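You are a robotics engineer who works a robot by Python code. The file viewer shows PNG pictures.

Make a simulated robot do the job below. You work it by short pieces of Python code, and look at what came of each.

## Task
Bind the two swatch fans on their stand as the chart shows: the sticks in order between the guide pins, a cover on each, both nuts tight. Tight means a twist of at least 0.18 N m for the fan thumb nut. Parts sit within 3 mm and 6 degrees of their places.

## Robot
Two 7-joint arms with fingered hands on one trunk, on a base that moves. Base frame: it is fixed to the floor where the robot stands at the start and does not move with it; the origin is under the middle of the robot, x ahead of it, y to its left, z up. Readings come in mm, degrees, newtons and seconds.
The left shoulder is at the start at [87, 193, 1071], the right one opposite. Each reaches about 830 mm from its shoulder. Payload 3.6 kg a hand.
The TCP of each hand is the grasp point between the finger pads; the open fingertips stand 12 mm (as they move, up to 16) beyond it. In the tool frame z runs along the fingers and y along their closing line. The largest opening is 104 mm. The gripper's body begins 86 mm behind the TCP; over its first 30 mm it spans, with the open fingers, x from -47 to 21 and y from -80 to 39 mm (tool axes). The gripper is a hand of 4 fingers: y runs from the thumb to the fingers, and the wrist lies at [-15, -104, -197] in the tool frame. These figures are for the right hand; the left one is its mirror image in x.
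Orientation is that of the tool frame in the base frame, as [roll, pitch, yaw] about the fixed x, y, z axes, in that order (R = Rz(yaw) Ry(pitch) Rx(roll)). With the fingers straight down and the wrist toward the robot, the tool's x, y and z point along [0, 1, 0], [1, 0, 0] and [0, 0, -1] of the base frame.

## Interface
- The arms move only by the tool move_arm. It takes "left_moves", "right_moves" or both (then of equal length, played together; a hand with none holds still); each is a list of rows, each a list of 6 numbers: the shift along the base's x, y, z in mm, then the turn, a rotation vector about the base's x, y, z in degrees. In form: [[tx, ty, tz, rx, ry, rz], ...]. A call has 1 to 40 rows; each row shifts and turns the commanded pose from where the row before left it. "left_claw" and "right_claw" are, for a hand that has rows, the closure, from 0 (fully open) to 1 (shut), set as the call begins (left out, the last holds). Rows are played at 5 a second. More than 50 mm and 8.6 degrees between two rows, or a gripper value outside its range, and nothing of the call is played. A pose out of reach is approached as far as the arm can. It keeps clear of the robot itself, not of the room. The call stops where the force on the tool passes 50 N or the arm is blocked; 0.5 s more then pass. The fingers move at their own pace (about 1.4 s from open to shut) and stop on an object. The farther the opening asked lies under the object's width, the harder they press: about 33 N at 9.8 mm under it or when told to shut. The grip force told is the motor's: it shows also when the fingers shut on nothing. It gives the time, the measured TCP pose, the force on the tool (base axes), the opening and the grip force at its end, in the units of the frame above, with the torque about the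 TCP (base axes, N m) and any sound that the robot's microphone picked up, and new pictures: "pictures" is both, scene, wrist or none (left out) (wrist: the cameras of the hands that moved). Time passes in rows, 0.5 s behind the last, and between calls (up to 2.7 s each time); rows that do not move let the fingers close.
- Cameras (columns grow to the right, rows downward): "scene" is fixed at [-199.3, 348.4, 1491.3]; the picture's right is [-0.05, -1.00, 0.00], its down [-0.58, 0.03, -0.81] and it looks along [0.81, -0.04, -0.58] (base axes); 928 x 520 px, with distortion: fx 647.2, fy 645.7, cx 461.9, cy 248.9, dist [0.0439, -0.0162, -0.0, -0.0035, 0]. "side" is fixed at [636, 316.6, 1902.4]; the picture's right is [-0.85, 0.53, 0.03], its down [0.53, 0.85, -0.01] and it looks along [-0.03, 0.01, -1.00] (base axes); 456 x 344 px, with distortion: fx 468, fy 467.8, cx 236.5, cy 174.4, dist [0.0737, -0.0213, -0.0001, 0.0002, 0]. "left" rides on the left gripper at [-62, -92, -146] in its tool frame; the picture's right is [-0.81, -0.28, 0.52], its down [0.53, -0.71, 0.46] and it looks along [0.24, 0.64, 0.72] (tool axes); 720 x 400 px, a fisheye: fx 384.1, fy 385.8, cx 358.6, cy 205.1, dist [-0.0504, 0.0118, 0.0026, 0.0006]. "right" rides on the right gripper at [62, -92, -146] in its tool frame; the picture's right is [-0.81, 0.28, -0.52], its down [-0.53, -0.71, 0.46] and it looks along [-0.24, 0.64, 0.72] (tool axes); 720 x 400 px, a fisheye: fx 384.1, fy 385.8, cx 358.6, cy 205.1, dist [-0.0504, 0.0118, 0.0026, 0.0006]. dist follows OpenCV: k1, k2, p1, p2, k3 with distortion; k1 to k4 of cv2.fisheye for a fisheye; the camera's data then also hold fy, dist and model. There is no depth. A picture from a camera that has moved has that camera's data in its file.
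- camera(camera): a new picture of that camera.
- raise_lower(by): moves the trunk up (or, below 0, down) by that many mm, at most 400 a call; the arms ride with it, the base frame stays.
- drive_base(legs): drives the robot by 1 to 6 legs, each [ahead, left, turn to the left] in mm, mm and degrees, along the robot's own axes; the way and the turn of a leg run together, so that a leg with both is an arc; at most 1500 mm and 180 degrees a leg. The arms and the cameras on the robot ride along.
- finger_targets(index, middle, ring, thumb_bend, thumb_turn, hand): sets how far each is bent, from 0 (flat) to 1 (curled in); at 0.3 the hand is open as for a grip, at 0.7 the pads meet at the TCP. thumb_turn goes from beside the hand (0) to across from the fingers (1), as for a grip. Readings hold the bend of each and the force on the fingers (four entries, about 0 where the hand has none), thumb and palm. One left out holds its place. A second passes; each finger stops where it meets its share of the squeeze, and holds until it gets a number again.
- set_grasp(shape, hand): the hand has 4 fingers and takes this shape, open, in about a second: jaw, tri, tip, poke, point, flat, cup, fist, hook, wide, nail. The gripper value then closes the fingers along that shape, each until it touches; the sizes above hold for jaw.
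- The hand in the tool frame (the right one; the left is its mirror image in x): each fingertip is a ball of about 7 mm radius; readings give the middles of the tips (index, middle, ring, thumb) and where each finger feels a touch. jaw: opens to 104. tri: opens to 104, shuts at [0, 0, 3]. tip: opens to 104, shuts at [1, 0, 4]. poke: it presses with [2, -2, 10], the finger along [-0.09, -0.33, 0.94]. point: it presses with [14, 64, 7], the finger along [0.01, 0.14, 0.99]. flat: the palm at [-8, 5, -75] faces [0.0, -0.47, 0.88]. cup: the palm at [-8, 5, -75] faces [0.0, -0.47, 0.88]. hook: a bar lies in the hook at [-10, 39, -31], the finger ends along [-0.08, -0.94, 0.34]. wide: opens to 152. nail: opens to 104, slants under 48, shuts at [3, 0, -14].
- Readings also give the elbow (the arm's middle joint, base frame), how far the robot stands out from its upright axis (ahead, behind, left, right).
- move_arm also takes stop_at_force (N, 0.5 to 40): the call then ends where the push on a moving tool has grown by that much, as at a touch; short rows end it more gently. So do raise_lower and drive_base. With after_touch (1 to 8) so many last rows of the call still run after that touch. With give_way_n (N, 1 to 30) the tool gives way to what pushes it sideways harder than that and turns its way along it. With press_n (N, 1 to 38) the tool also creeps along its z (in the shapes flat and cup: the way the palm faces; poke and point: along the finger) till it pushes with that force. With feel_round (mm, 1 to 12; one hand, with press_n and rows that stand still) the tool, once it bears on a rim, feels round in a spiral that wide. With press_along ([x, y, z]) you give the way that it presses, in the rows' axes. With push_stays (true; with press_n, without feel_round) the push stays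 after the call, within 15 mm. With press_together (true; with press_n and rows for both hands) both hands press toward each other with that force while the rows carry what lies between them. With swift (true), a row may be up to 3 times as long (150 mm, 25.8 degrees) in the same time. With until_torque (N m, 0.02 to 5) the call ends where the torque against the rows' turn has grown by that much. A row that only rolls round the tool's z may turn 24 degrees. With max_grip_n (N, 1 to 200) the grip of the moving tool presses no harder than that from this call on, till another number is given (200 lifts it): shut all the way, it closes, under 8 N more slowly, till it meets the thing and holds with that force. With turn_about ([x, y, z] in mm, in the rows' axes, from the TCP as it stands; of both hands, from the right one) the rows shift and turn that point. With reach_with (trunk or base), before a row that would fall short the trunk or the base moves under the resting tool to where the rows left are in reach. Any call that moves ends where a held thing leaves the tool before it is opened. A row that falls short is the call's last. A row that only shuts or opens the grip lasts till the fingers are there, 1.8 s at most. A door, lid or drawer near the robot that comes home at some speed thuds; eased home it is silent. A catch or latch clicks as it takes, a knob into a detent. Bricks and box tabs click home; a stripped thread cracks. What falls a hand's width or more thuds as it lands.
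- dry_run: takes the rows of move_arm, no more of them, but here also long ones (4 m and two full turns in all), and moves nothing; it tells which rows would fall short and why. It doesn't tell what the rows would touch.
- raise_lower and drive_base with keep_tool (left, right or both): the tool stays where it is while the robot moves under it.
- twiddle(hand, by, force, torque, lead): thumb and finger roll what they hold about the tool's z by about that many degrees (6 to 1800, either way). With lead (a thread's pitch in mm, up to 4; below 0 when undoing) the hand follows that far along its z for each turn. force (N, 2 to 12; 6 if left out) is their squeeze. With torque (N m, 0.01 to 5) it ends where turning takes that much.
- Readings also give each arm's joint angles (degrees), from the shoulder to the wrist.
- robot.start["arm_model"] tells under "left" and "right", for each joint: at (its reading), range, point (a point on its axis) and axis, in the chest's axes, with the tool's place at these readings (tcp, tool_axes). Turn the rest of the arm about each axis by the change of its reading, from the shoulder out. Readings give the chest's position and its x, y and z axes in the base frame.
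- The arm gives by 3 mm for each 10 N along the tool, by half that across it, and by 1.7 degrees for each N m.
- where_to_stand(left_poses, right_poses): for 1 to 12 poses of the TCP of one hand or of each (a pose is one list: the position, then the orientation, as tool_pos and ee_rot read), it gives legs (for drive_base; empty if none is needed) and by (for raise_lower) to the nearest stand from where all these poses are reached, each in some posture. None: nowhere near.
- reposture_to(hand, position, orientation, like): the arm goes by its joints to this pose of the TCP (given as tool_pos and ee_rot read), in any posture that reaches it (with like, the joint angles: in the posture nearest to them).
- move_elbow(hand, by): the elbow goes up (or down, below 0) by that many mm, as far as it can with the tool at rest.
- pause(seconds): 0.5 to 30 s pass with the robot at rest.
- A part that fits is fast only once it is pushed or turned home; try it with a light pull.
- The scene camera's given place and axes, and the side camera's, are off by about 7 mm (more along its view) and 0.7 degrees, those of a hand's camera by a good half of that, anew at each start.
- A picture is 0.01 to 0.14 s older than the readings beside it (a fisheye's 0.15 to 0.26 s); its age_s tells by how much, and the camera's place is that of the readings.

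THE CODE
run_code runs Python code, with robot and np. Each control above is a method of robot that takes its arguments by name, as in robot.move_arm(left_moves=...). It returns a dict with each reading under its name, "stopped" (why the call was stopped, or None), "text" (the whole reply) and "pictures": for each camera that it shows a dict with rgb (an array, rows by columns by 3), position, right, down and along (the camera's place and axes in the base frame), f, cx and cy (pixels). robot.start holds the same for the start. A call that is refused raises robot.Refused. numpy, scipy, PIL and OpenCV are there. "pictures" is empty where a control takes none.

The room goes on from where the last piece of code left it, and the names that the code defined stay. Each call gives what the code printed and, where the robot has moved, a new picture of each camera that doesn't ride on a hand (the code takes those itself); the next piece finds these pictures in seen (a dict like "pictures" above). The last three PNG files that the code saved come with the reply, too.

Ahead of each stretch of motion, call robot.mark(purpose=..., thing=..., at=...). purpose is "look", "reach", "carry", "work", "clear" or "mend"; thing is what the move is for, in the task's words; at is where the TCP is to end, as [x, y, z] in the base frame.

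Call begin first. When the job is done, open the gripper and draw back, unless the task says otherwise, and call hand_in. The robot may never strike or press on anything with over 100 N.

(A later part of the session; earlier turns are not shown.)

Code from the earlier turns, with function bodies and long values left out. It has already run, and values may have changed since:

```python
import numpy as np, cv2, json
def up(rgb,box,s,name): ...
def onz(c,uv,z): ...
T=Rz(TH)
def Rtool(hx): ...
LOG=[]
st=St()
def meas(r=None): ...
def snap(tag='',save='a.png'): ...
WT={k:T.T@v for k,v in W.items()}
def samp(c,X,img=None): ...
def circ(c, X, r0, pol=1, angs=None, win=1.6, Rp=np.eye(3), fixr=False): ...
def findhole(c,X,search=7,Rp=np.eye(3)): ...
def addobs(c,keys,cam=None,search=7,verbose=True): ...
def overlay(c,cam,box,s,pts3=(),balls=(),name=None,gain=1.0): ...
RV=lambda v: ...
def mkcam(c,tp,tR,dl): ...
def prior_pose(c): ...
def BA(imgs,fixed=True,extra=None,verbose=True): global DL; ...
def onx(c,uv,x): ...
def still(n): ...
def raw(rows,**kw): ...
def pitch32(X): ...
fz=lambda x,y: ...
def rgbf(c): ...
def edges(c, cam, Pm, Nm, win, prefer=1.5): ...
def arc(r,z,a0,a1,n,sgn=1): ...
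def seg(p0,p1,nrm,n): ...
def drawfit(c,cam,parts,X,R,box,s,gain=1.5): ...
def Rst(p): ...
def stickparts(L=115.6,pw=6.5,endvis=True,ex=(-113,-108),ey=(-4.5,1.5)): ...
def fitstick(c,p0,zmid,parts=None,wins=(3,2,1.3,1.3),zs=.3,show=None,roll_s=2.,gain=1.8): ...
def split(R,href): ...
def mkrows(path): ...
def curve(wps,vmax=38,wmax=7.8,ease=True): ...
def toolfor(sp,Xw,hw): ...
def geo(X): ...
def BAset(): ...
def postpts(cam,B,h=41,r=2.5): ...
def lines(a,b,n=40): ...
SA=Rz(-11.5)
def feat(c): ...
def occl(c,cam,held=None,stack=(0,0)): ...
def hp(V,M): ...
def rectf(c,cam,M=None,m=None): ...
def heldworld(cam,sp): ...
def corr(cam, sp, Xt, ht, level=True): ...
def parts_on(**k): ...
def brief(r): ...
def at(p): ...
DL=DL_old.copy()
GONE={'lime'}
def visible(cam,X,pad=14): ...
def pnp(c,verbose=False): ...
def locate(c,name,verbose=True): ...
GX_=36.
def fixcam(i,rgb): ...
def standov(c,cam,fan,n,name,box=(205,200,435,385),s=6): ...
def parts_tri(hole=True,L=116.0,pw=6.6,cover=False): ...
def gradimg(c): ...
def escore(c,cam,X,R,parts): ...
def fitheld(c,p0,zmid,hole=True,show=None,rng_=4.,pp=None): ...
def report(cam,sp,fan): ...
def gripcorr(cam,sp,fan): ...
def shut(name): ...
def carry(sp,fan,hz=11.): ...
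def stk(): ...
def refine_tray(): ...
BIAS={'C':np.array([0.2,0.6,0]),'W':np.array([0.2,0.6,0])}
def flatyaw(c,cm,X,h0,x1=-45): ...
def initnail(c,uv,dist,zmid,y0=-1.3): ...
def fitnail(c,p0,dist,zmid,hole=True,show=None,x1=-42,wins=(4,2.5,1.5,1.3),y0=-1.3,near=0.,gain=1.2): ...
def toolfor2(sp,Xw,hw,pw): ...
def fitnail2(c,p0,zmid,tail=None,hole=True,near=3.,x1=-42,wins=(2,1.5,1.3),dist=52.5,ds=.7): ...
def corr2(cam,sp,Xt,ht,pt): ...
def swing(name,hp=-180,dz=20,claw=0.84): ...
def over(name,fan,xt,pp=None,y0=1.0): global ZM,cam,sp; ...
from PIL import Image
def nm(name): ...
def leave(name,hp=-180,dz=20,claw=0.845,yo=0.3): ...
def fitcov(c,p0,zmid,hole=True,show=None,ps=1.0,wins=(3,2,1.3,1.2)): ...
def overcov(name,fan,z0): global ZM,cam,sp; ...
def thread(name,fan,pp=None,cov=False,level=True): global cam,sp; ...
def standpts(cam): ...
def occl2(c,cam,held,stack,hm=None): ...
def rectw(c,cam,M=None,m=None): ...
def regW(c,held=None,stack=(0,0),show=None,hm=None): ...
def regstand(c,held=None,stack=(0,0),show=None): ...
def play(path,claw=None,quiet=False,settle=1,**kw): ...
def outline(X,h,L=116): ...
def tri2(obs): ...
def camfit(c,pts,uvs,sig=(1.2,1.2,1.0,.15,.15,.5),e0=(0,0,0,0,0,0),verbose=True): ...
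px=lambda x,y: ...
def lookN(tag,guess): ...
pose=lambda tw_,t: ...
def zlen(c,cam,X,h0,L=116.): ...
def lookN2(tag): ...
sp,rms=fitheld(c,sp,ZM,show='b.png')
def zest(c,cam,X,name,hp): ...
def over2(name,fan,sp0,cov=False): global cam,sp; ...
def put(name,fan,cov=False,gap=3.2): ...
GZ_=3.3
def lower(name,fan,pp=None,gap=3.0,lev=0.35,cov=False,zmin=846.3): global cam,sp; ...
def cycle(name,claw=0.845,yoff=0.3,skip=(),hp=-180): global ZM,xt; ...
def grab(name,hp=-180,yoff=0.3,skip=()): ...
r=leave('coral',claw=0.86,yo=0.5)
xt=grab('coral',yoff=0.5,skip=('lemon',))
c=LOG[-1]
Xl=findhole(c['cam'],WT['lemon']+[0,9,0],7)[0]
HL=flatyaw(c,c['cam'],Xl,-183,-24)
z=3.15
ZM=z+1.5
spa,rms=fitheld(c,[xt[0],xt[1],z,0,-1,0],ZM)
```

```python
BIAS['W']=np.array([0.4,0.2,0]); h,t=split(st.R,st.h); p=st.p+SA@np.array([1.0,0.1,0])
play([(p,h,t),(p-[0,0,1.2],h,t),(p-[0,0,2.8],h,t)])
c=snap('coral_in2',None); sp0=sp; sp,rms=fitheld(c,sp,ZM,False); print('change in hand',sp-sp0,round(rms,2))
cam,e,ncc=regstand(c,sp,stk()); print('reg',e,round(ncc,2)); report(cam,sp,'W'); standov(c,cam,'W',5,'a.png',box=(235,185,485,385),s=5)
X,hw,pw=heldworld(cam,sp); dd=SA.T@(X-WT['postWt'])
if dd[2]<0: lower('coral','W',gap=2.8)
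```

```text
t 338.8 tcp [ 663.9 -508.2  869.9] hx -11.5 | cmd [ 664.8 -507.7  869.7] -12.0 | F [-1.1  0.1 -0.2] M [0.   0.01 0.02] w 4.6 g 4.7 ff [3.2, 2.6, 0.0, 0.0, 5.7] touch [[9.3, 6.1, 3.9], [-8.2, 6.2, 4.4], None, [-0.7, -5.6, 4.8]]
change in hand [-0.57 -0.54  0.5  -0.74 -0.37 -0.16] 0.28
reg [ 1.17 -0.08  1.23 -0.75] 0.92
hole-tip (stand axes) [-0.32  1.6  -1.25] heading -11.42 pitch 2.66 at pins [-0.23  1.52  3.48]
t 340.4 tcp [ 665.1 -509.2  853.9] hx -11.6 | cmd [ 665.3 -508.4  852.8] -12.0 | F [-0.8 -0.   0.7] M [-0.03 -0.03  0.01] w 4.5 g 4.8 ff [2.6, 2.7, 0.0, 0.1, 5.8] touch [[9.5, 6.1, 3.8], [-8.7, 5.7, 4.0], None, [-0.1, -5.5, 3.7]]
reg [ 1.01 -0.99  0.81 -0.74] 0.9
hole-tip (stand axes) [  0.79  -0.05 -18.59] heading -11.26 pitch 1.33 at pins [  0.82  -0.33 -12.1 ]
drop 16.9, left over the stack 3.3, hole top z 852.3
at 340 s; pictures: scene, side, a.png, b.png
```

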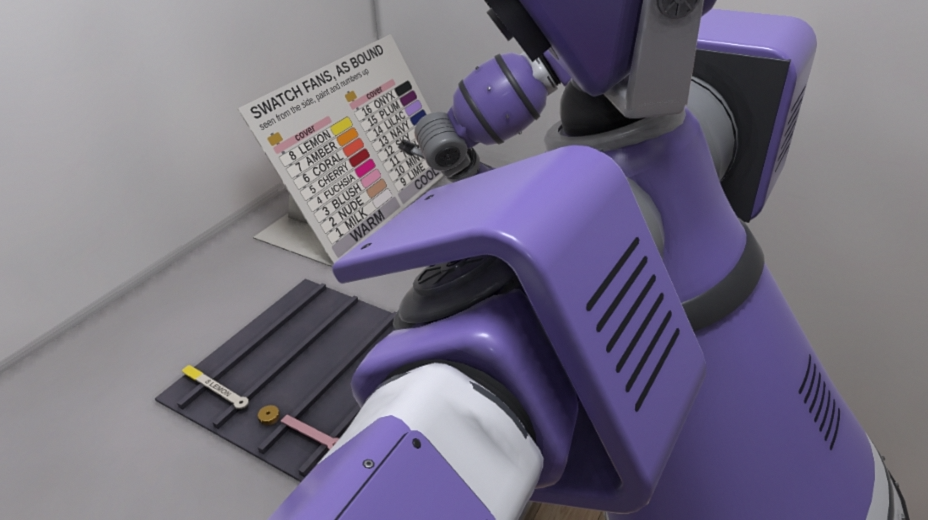

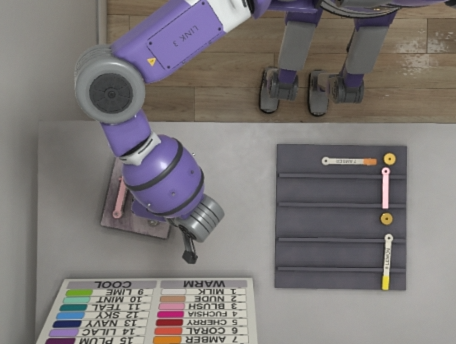

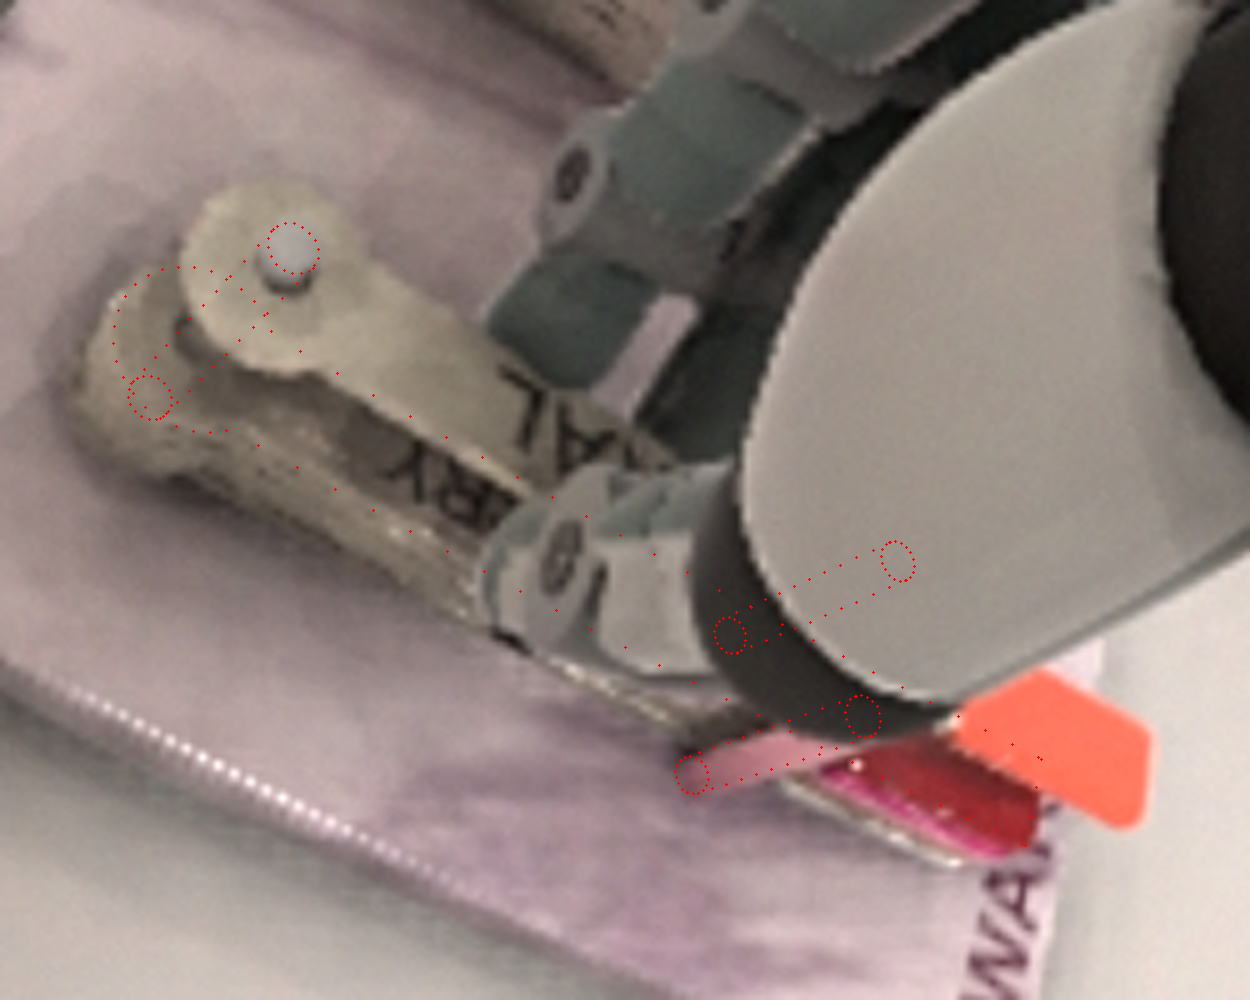

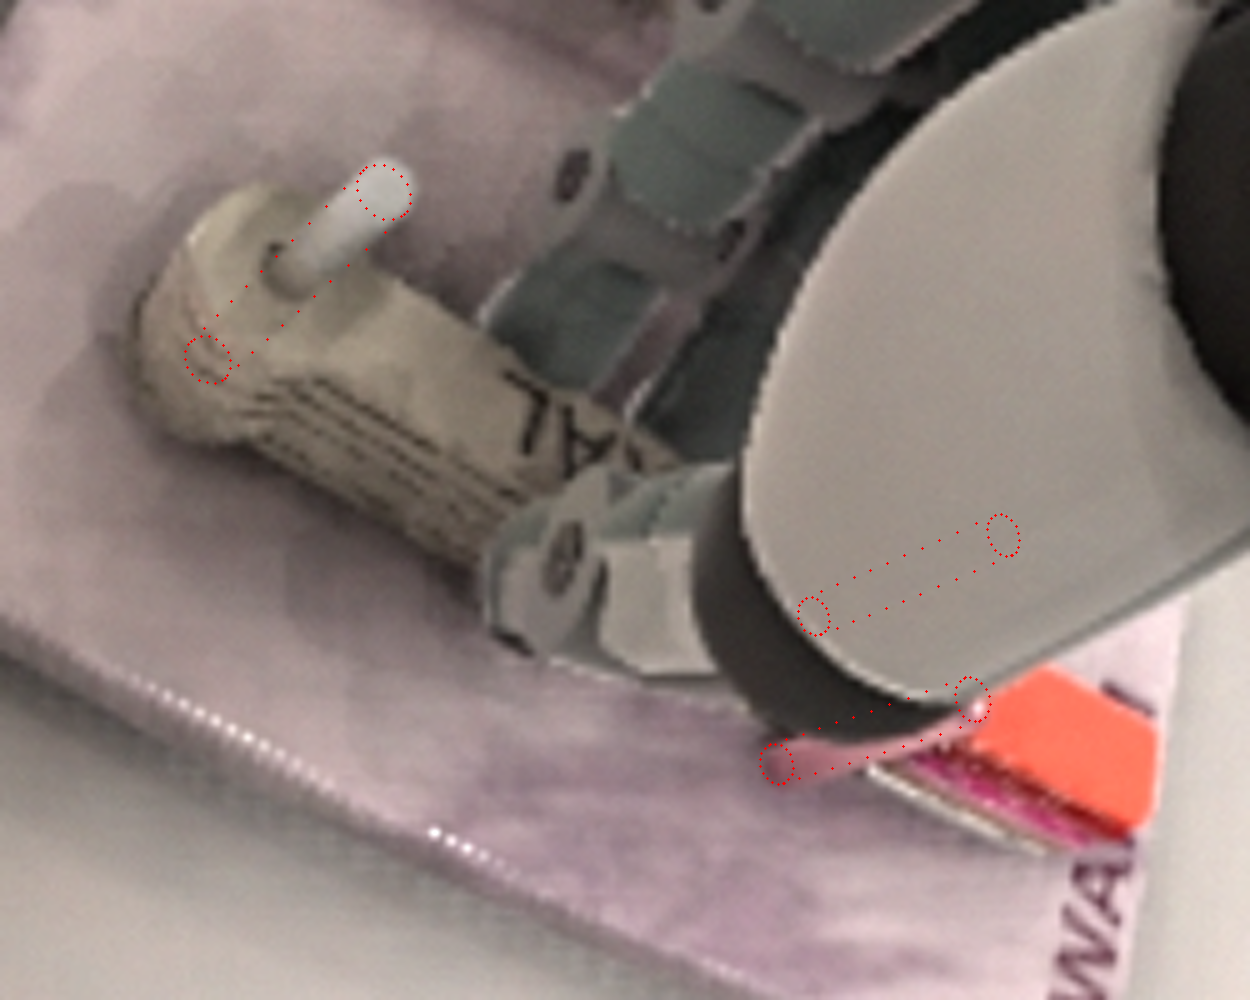

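```python
ims=[]
for i in (52,53,6):
    cc=LOG[i]; ct=mkcam(cc,np.zeros(3),np.eye(3),DL)
    P=[np.array([[10,y,z] for y in np.arange(-55,-4,1.)]) for z in(-30,-20,-10,-5)]+[np.array([[10,y,z] for z in np.arange(-35,0,1.)]) for y in(-50,-40,-30,-20,-10)]
    overlay(cc,ct,(290,240,410,400),5,pts3=P,gain=1.6,name='t.png'); ims.append(np.array(Image.open('t.png').convert('RGB')))
Image.fromarray(np.hstack(ims)).save('a.png')
cc=[c for c in LOG if c['tag']=='nude_pre'][-1]; cm=cc['cam']
P=[np.array([[u,v,834.8] for v in np.arange(-150,0,4.)]) for u in(591.5,597.5)]+[np.array([[u,v,824.8] for v in np.arange(-150,0,4.)]) for u in(523,591.5)]
ha=flatyaw(cc,cm,WT['amber'],-90,-80); print('amber heading',ha)
overlay(cc,cm,(130,30,430,300),4.5,pts3=P+outline(WT['amber'],ha),gain=1.8,name='b.png')
```

```text
amber heading -90.00000000000034
at 340 s; pictures: t.png, a.png, b.png
```

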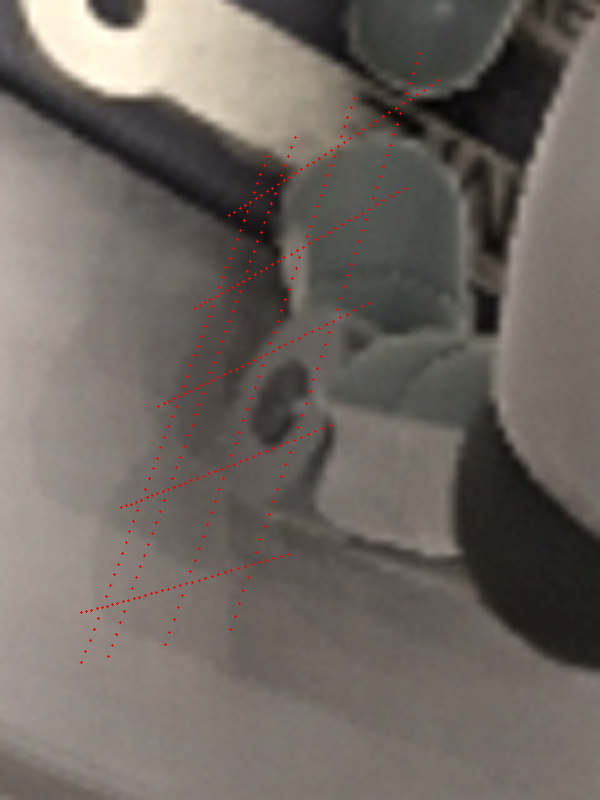

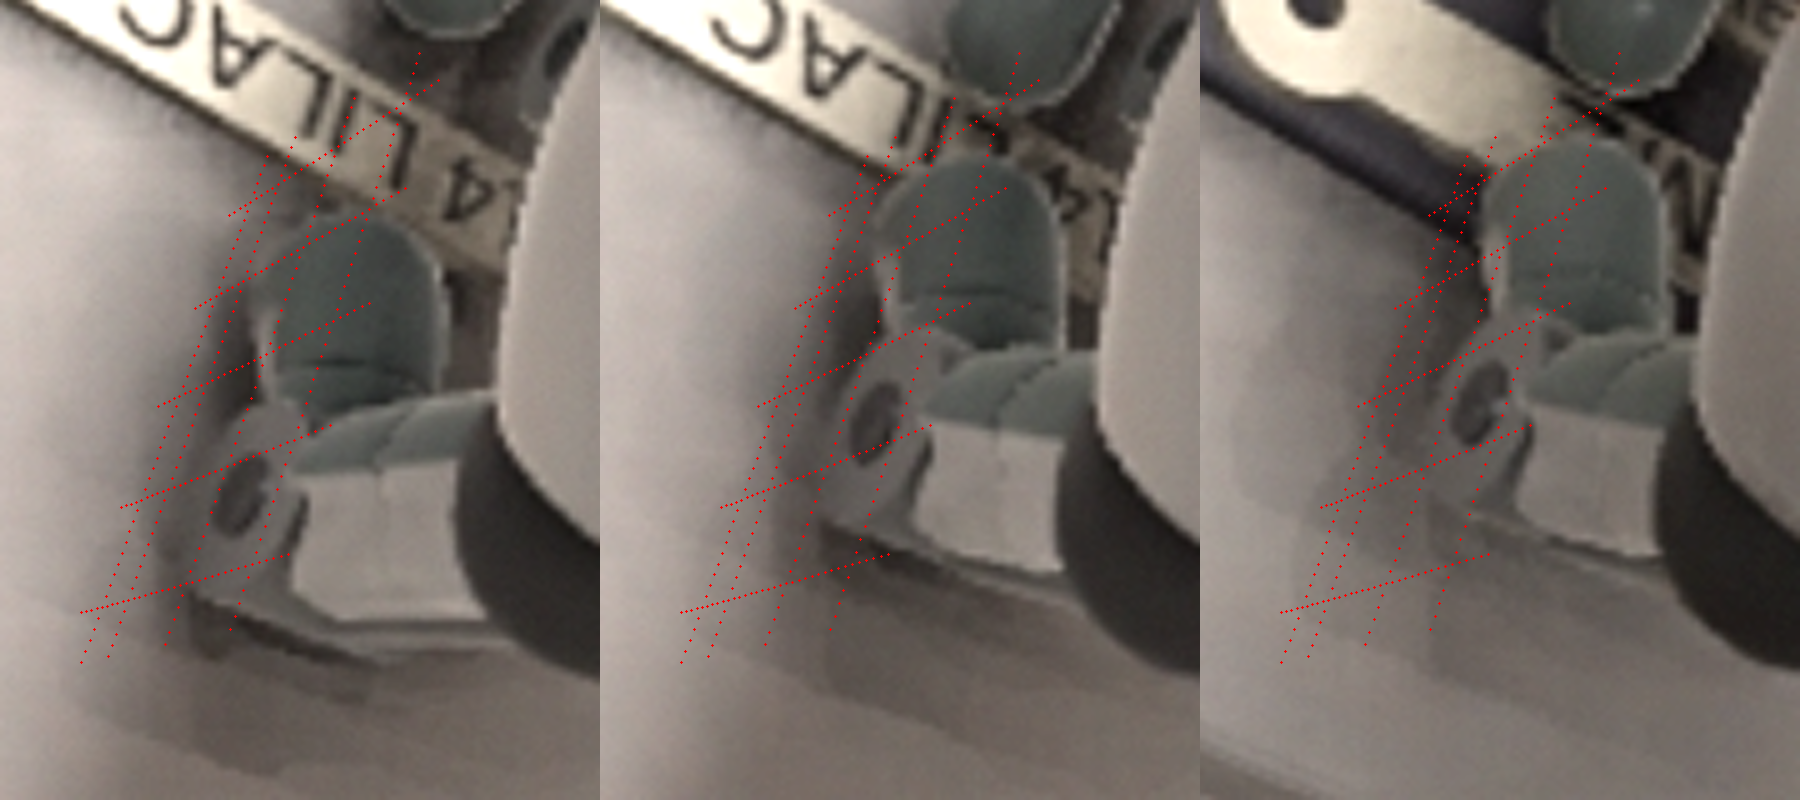

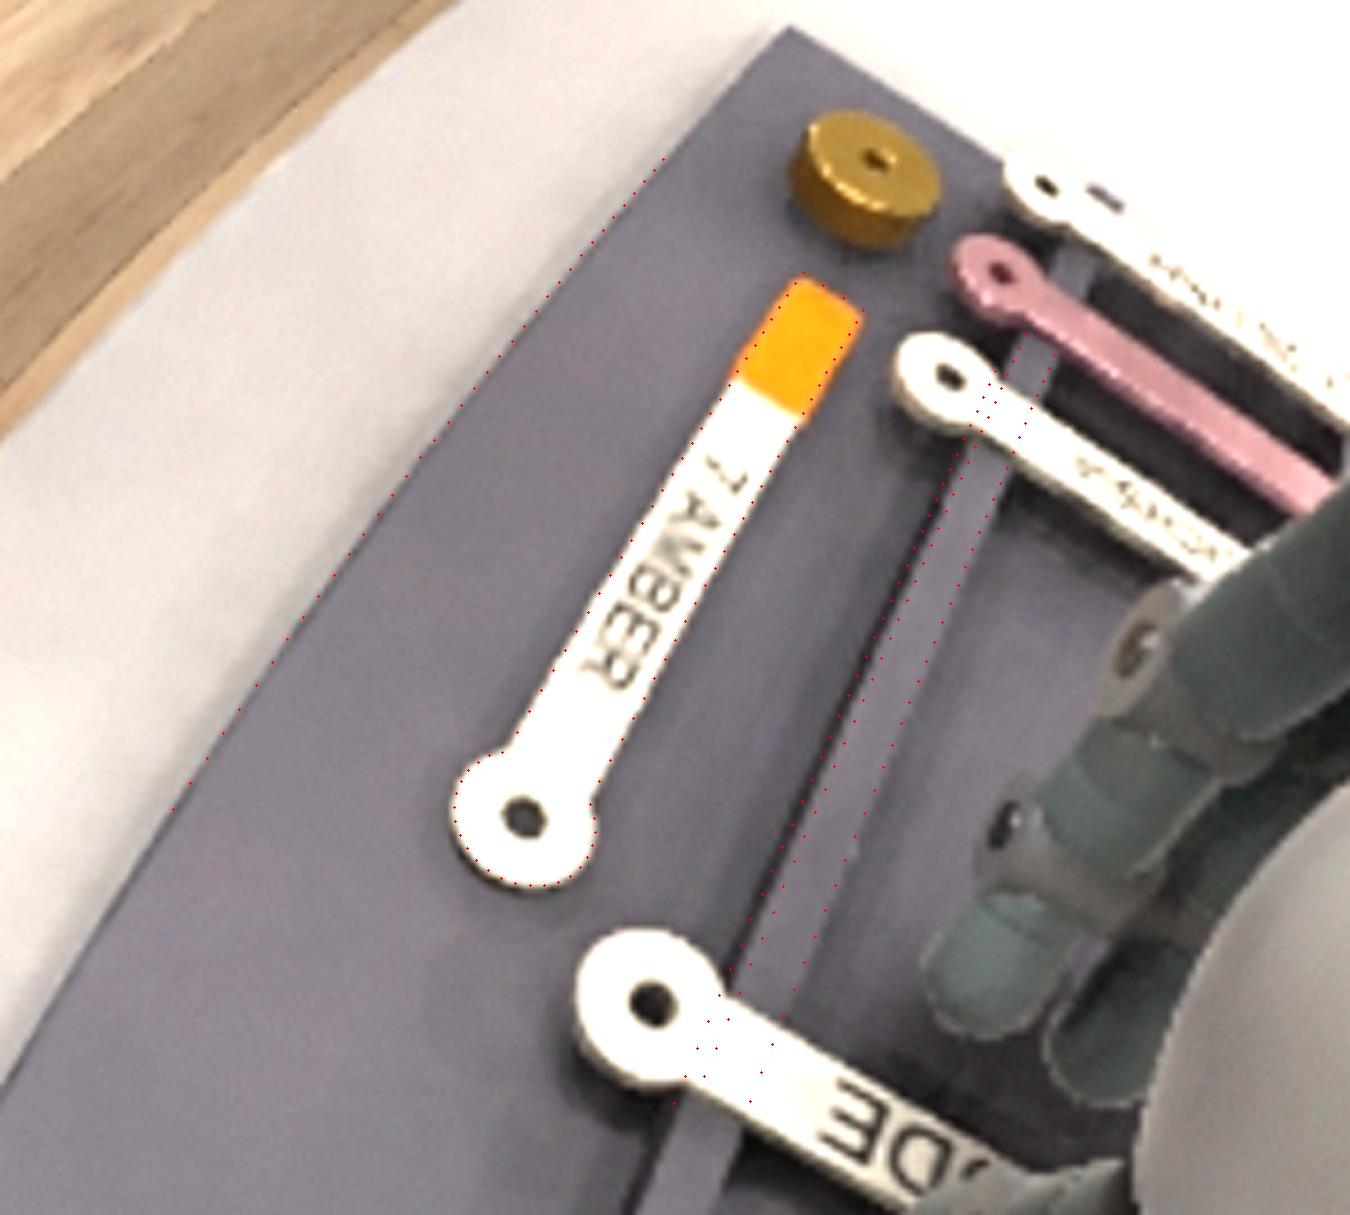

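```python
hA=-90.; tA=np.array([-20.,0,0]); RA=Rtool(hA)@RV(tA); tipP=np.array([2.,.8,3.6])
PA=WT['amber']-52*Rtool(hA)[:,0]; pT=PA+[0,0,7]-RA@tipP; pH=pT+[0,0,32]
robot.mark(purpose='reach',thing='stick 7 AMBER',at=at(pT))
p0=st.p.copy(); h0,t0=split(st.R,st.h); top=np.array([p0[0],p0[1],890.])
path=[(p0,h0,t0),(p0+[0,0,1],h0,t0)]+curve([(p0+[0,0,16],h0,t0),(top,h0-1,t0*.5),(top+[-12,35,17],h0-7),(np.array([590,-290,912.]),-52,tA*.4),(pH+[1,-16,10],hA+3,tA),(pH,hA,tA)])
rows,_,_=mkrows(path+[(pT,hA,tA),(pT-[16,0,0],hA,tA),(np.array([545,-76,860.]),hA),(np.array([545,-76,819.]),hA)]); o=robot.dry_run(right_moves=rows)['text']; print(len(path),o); assert o.startswith('every row')
r=play(path,claw=0.845,settle=0); assert not r['stopped']
st.r=robot.set_grasp(shape='poke',hand='right'); r=raw(still(2),max_grip_n=30); brief(r); print(r['right_fingertips'])
c=snap('amber_poke',None); tp,tR=prior_pose(c); cam=mkcam(c,tp+[0,-.3,0],tR,DL); X,r_,e_,s_=findhole(cam,WT['amber'],5); print(X-WT['amber'],s_)
overlay(c,cam,(130,60,530,400),3.5,pts3=outline(X,hA)+[PA[None]],gain=1.6,name='a.png')
```

```text
17 every row is in reach
right fingertips at the last pose, as now bent (base frame): [[359.0, 403.0, 815.0], [344.0, 413.0, 815.0], [339.0, 435.0, 883.0], [363.0, 428.0, 815.0]]
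t 345.1 tcp [559.3 -74.  869. ] hx -89.6 | cmd [562.2 -73.8 869.9] -90.0 | F [-0.4  0.1 -0.9] M [-0.   -0.01 -0.01] w 16.6 g 0.1 ff [0.0, 0.0, 0.0, 0.1, 0.0] touch None
t 347.3 tcp [559.5 -74.2 869.1] hx -89.5 | cmd [562.2 -73.8 869.9] -90.0 | F [0.8 0.  0.8] M [-0.01  0.01  0.01] w 0.1 g 0.1 ff [0.0, 0.0, 0.0, 0.1, 0.0] touch None
[[2.1, -1.3, 2.4], [-8.6, -3.7, -46.9], [-24.3, -7.1, -55.3], [8.0, -4.1, -40.5]]
[-0.77 -0.53  0.  ] -4.088299579839344
at 347 s; pictures: scene, side, a.png
```

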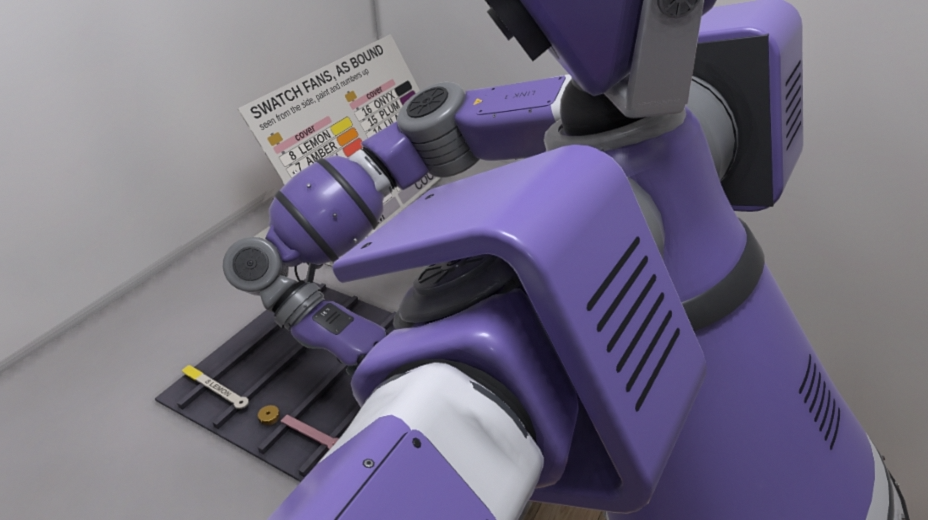

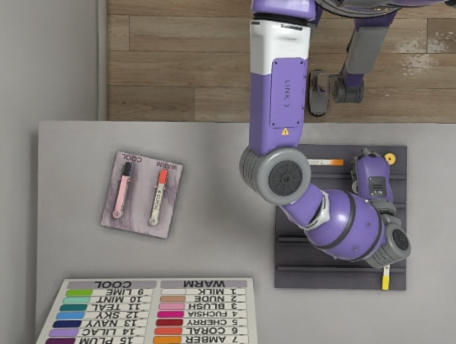

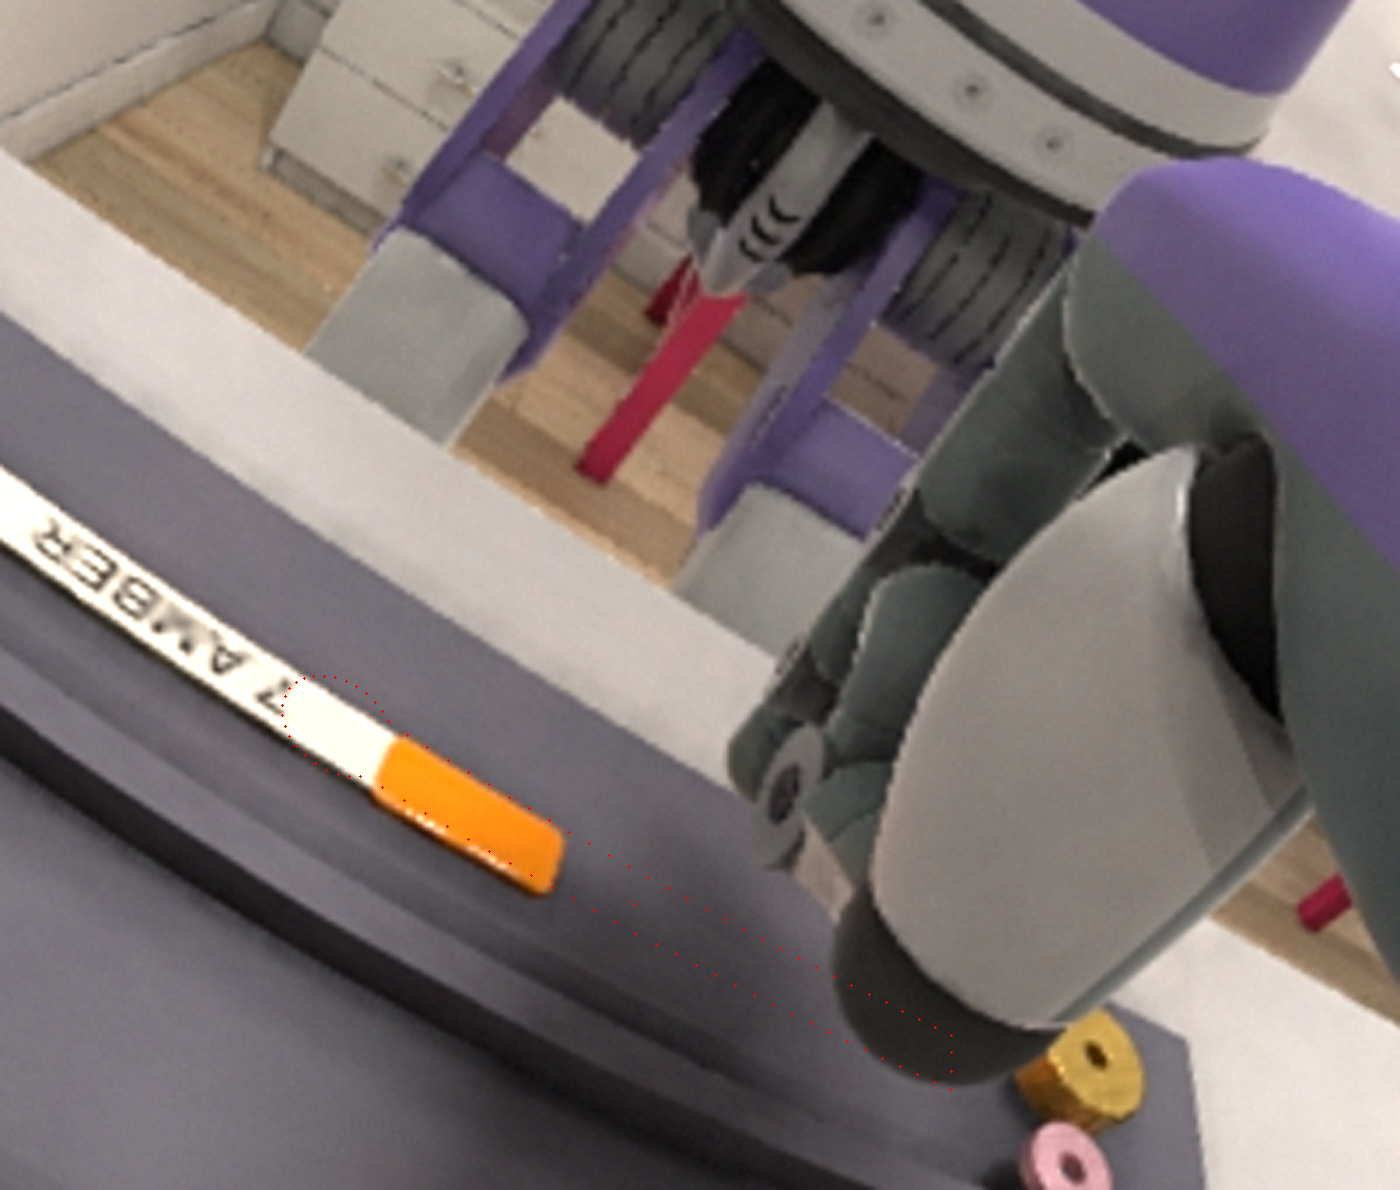

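```python
print(r.get('text')[-600:])
st.r=robot.pause(seconds=0.5)
c=snap('amber_poke2','a.png'); tp,tR=prior_pose(c); cam=mkcam(c,tp+[0,-.3,0],tR,DL)
Xt=onz(cam,np.array([130+552/3.5,60+858/3.5]),827.8); print('tail end',Xt)
X,r_,e_,s_=findhole(cam,Xt-[0,116,0],6); print(X,r_,s_,flatyaw(c,cam,X,-90,-80))
for k in('covA','nutA'): print(k,findhole(cam,WT[k],4)[0]-WT[k])
up(robot.camera(camera='side')['pictures']['side']['rgb'],(85,125,425,305),4,'b.png')
```

```text
1.0, 1.0]
right_finger forces: [0.0, 0.0, 0.0, 0.1, 0.0, 0.0]
right_fingertips: [[2.1, -1.3, 2.4], [-8.6, -3.7, -46.9], [-24.3, -7.1, -55.3], [8.0, -4.1, -40.5]]
right_joint angles: [96.0, 4.3, -109.1, 67.4, -47.8, 95.8, 55.6]
right_elbow: [555.8, 345.2, 1140.5]
right joints allow a turn about the tool's z of: [110.0, -240.0]
trunk travel left (down, up): [-462.0, 74.0]
robot x, y, heading: [195.8, 166.1, 55.4]
stands out: [542.0, 260.0, 571.0, 262.0]
chest position: [219.3, 192.5, 1242.3]
chest axes: [[0.5303, 0.7635, -0.3686], [-0.8213, 0.5705, 0.0], [0.2103, 0.3027, 0.9296]]
stops so far: 1
tail end [560.3  -90.33 827.8 ]
[ 560.72 -205.55  827.8 ] 2.849196023362539 151.60650858341057 -90.10000000000034
covA [-2.02 -0.06  0.  ]
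nutA [-2.49  0.46  0.  ]
at 348 s; pictures: scene, side, a.png, b.png
```

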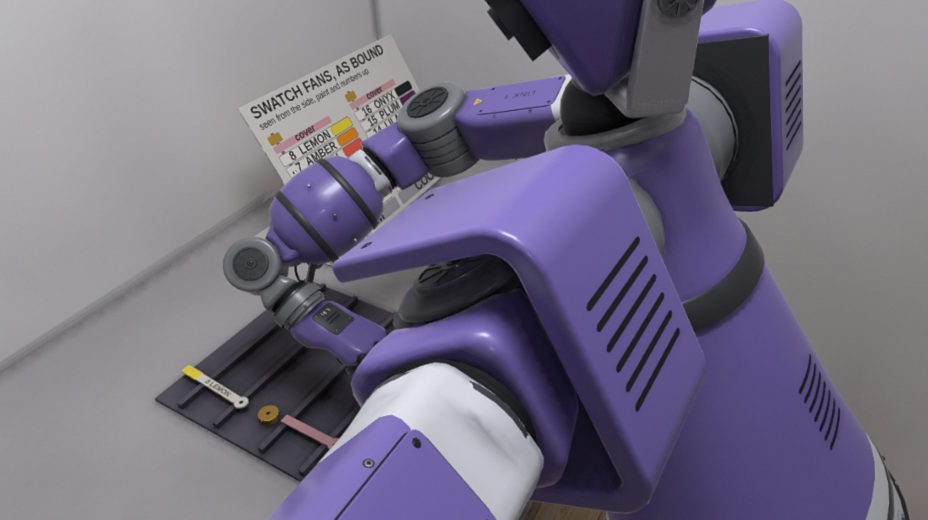

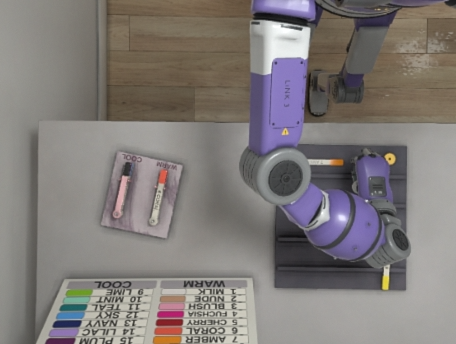

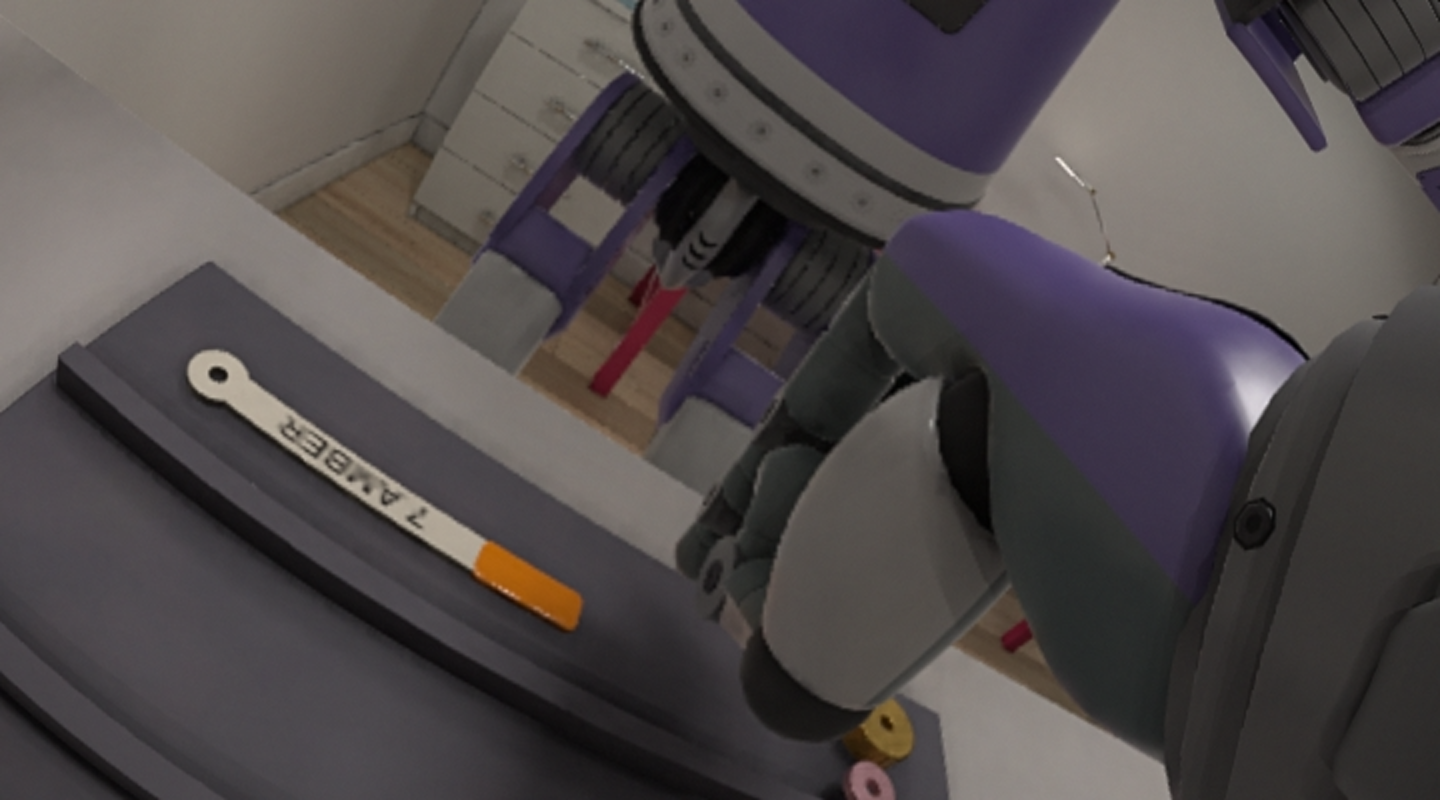

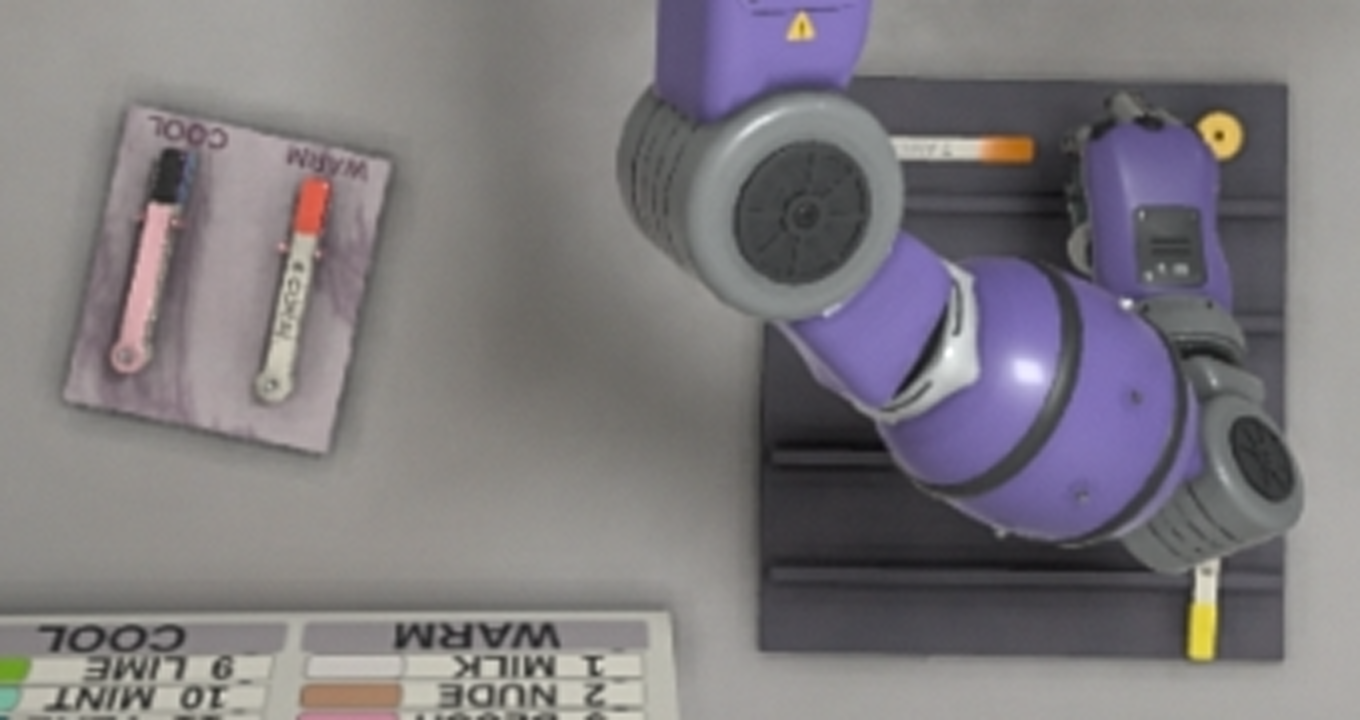

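```python
WT['amber']=X.copy(); PA=X-52*Rtool(hA)[:,0]
tipw=cam['tp']+cam['tR']@np.array([2.,0,3.]); d=PA+[0,0,7]-tipw; pT=st.p+d; print(d)
robot.mark(purpose='reach',thing='stick 7 AMBER',at=at(pT))
r=play(curve([(pT+[0,8,17],hA,tA),(pT+[0,0,7],hA,tA)]),settle=0)
r=play([(pT+[0,0,z],hA,tA) for z in(4,1.5,-.5,-2,-3.5)],stop_at_force=1.5); assert r['stopped']
c=snap('amber_touch',None); tp,tR=prior_pose(c); cam=mkcam(c,tp+[0,-.3,0],tR,DL); X,r_,e_,s_=findhole(cam,WT['amber'],5)
tipw=cam['tp']+cam['tR']@np.array(r['right_fingertips'][0]); print('hole',X,'tip rel hole',tipw-X)
overlay(c,cam,(160,100,480,360),4,pts3=outline(X,hA),gain=1.6,name='a.png')
assert abs((tipw-X)[0])<4
robot.mark(purpose='work',thing='stick 7 AMBER',at=at(pT-[15,0,0]))
dd=T@np.array([-(X[0]-545.3),0,0]); p_t=meas()[0]
r=raw([[0]*6]*2+[[float(a) for a in np.r_[dd*s,0,0,0]] for s in(.1,.2,.25,.25,.15,.05)]+[[0]*6]*2,press_n=2.0,press_along=[0,0,-1]); brief(r); print(meas()[0]-p_t,r['right_fingertips'][0])
c=snap('amber_slid',None); tp,tR=prior_pose(c); cam=mkcam(c,tp+[0,-.3,0],tR,DL); X,r_,e_,s_=findhole(cam,WT['amber']-[13,0,0],9); hA2=flatyaw(c,cam,X,-90,-40); print('hole',X,s_,hA2)
overlay(c,cam,(160,100,480,360),4,pts3=outline(X,hA2),gain=1.6,name='b.png')
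```

```text
[  1.72 -77.44 -31.42]
t 349.0 tcp [ 562.6 -150.4  844.8] hx -89.6 | cmd [ 563.9 -151.2  845.5] -90.0 | F [0.3 0.1 0.2] M [-0.03  0.01  0.01] w 0.1 g 0.1 ff [0.0, 0.1, 0.0, 0.0, 0.1] touch None
t 350.6 tcp [ 563.6 -153.1  838.4] hx -89.5 | cmd [ 563.9 -151.2  839.1] -90.0 | F [-0.3  0.1  1. ] M [-0.03 -0.01  0.01] w 0.1 g 0.0 ff [0.9, 0.1, 0.0, 0.1, 0.1] touch [[4.3, 1.0, 10.2], None, None, None]
   ["stopped in row 5 (right hand): the force on the tool changed by as much as was asked; the commanded pose now lies on the row's line, as far along as the tool got"]
hole [ 561.24 -204.93  827.8 ] tip rel hole [ 0.29 50.48  7.8 ]
t 353.1 tcp [ 546.2 -151.   837.2] hx -89.6 | cmd [ 563.9 -151.2  839.1] -90.0 | F [ 0.4 -0.3  1.3] M [-0.02 -0.02 -0.03] w 0.1 g 0.2 ff [2.1, 0.0, 0.1, 0.0, 0.0] touch [[1.6, -1.9, 8.5], None, None, None]
[-17.43   2.05  -1.2 ] [1.7, 0.3, 2.7]
hole [ 544.02 -203.56  827.8 ] 145.2041573681824 -92.00000000000023
at 353 s; pictures: scene, side, a.png, b.png
```

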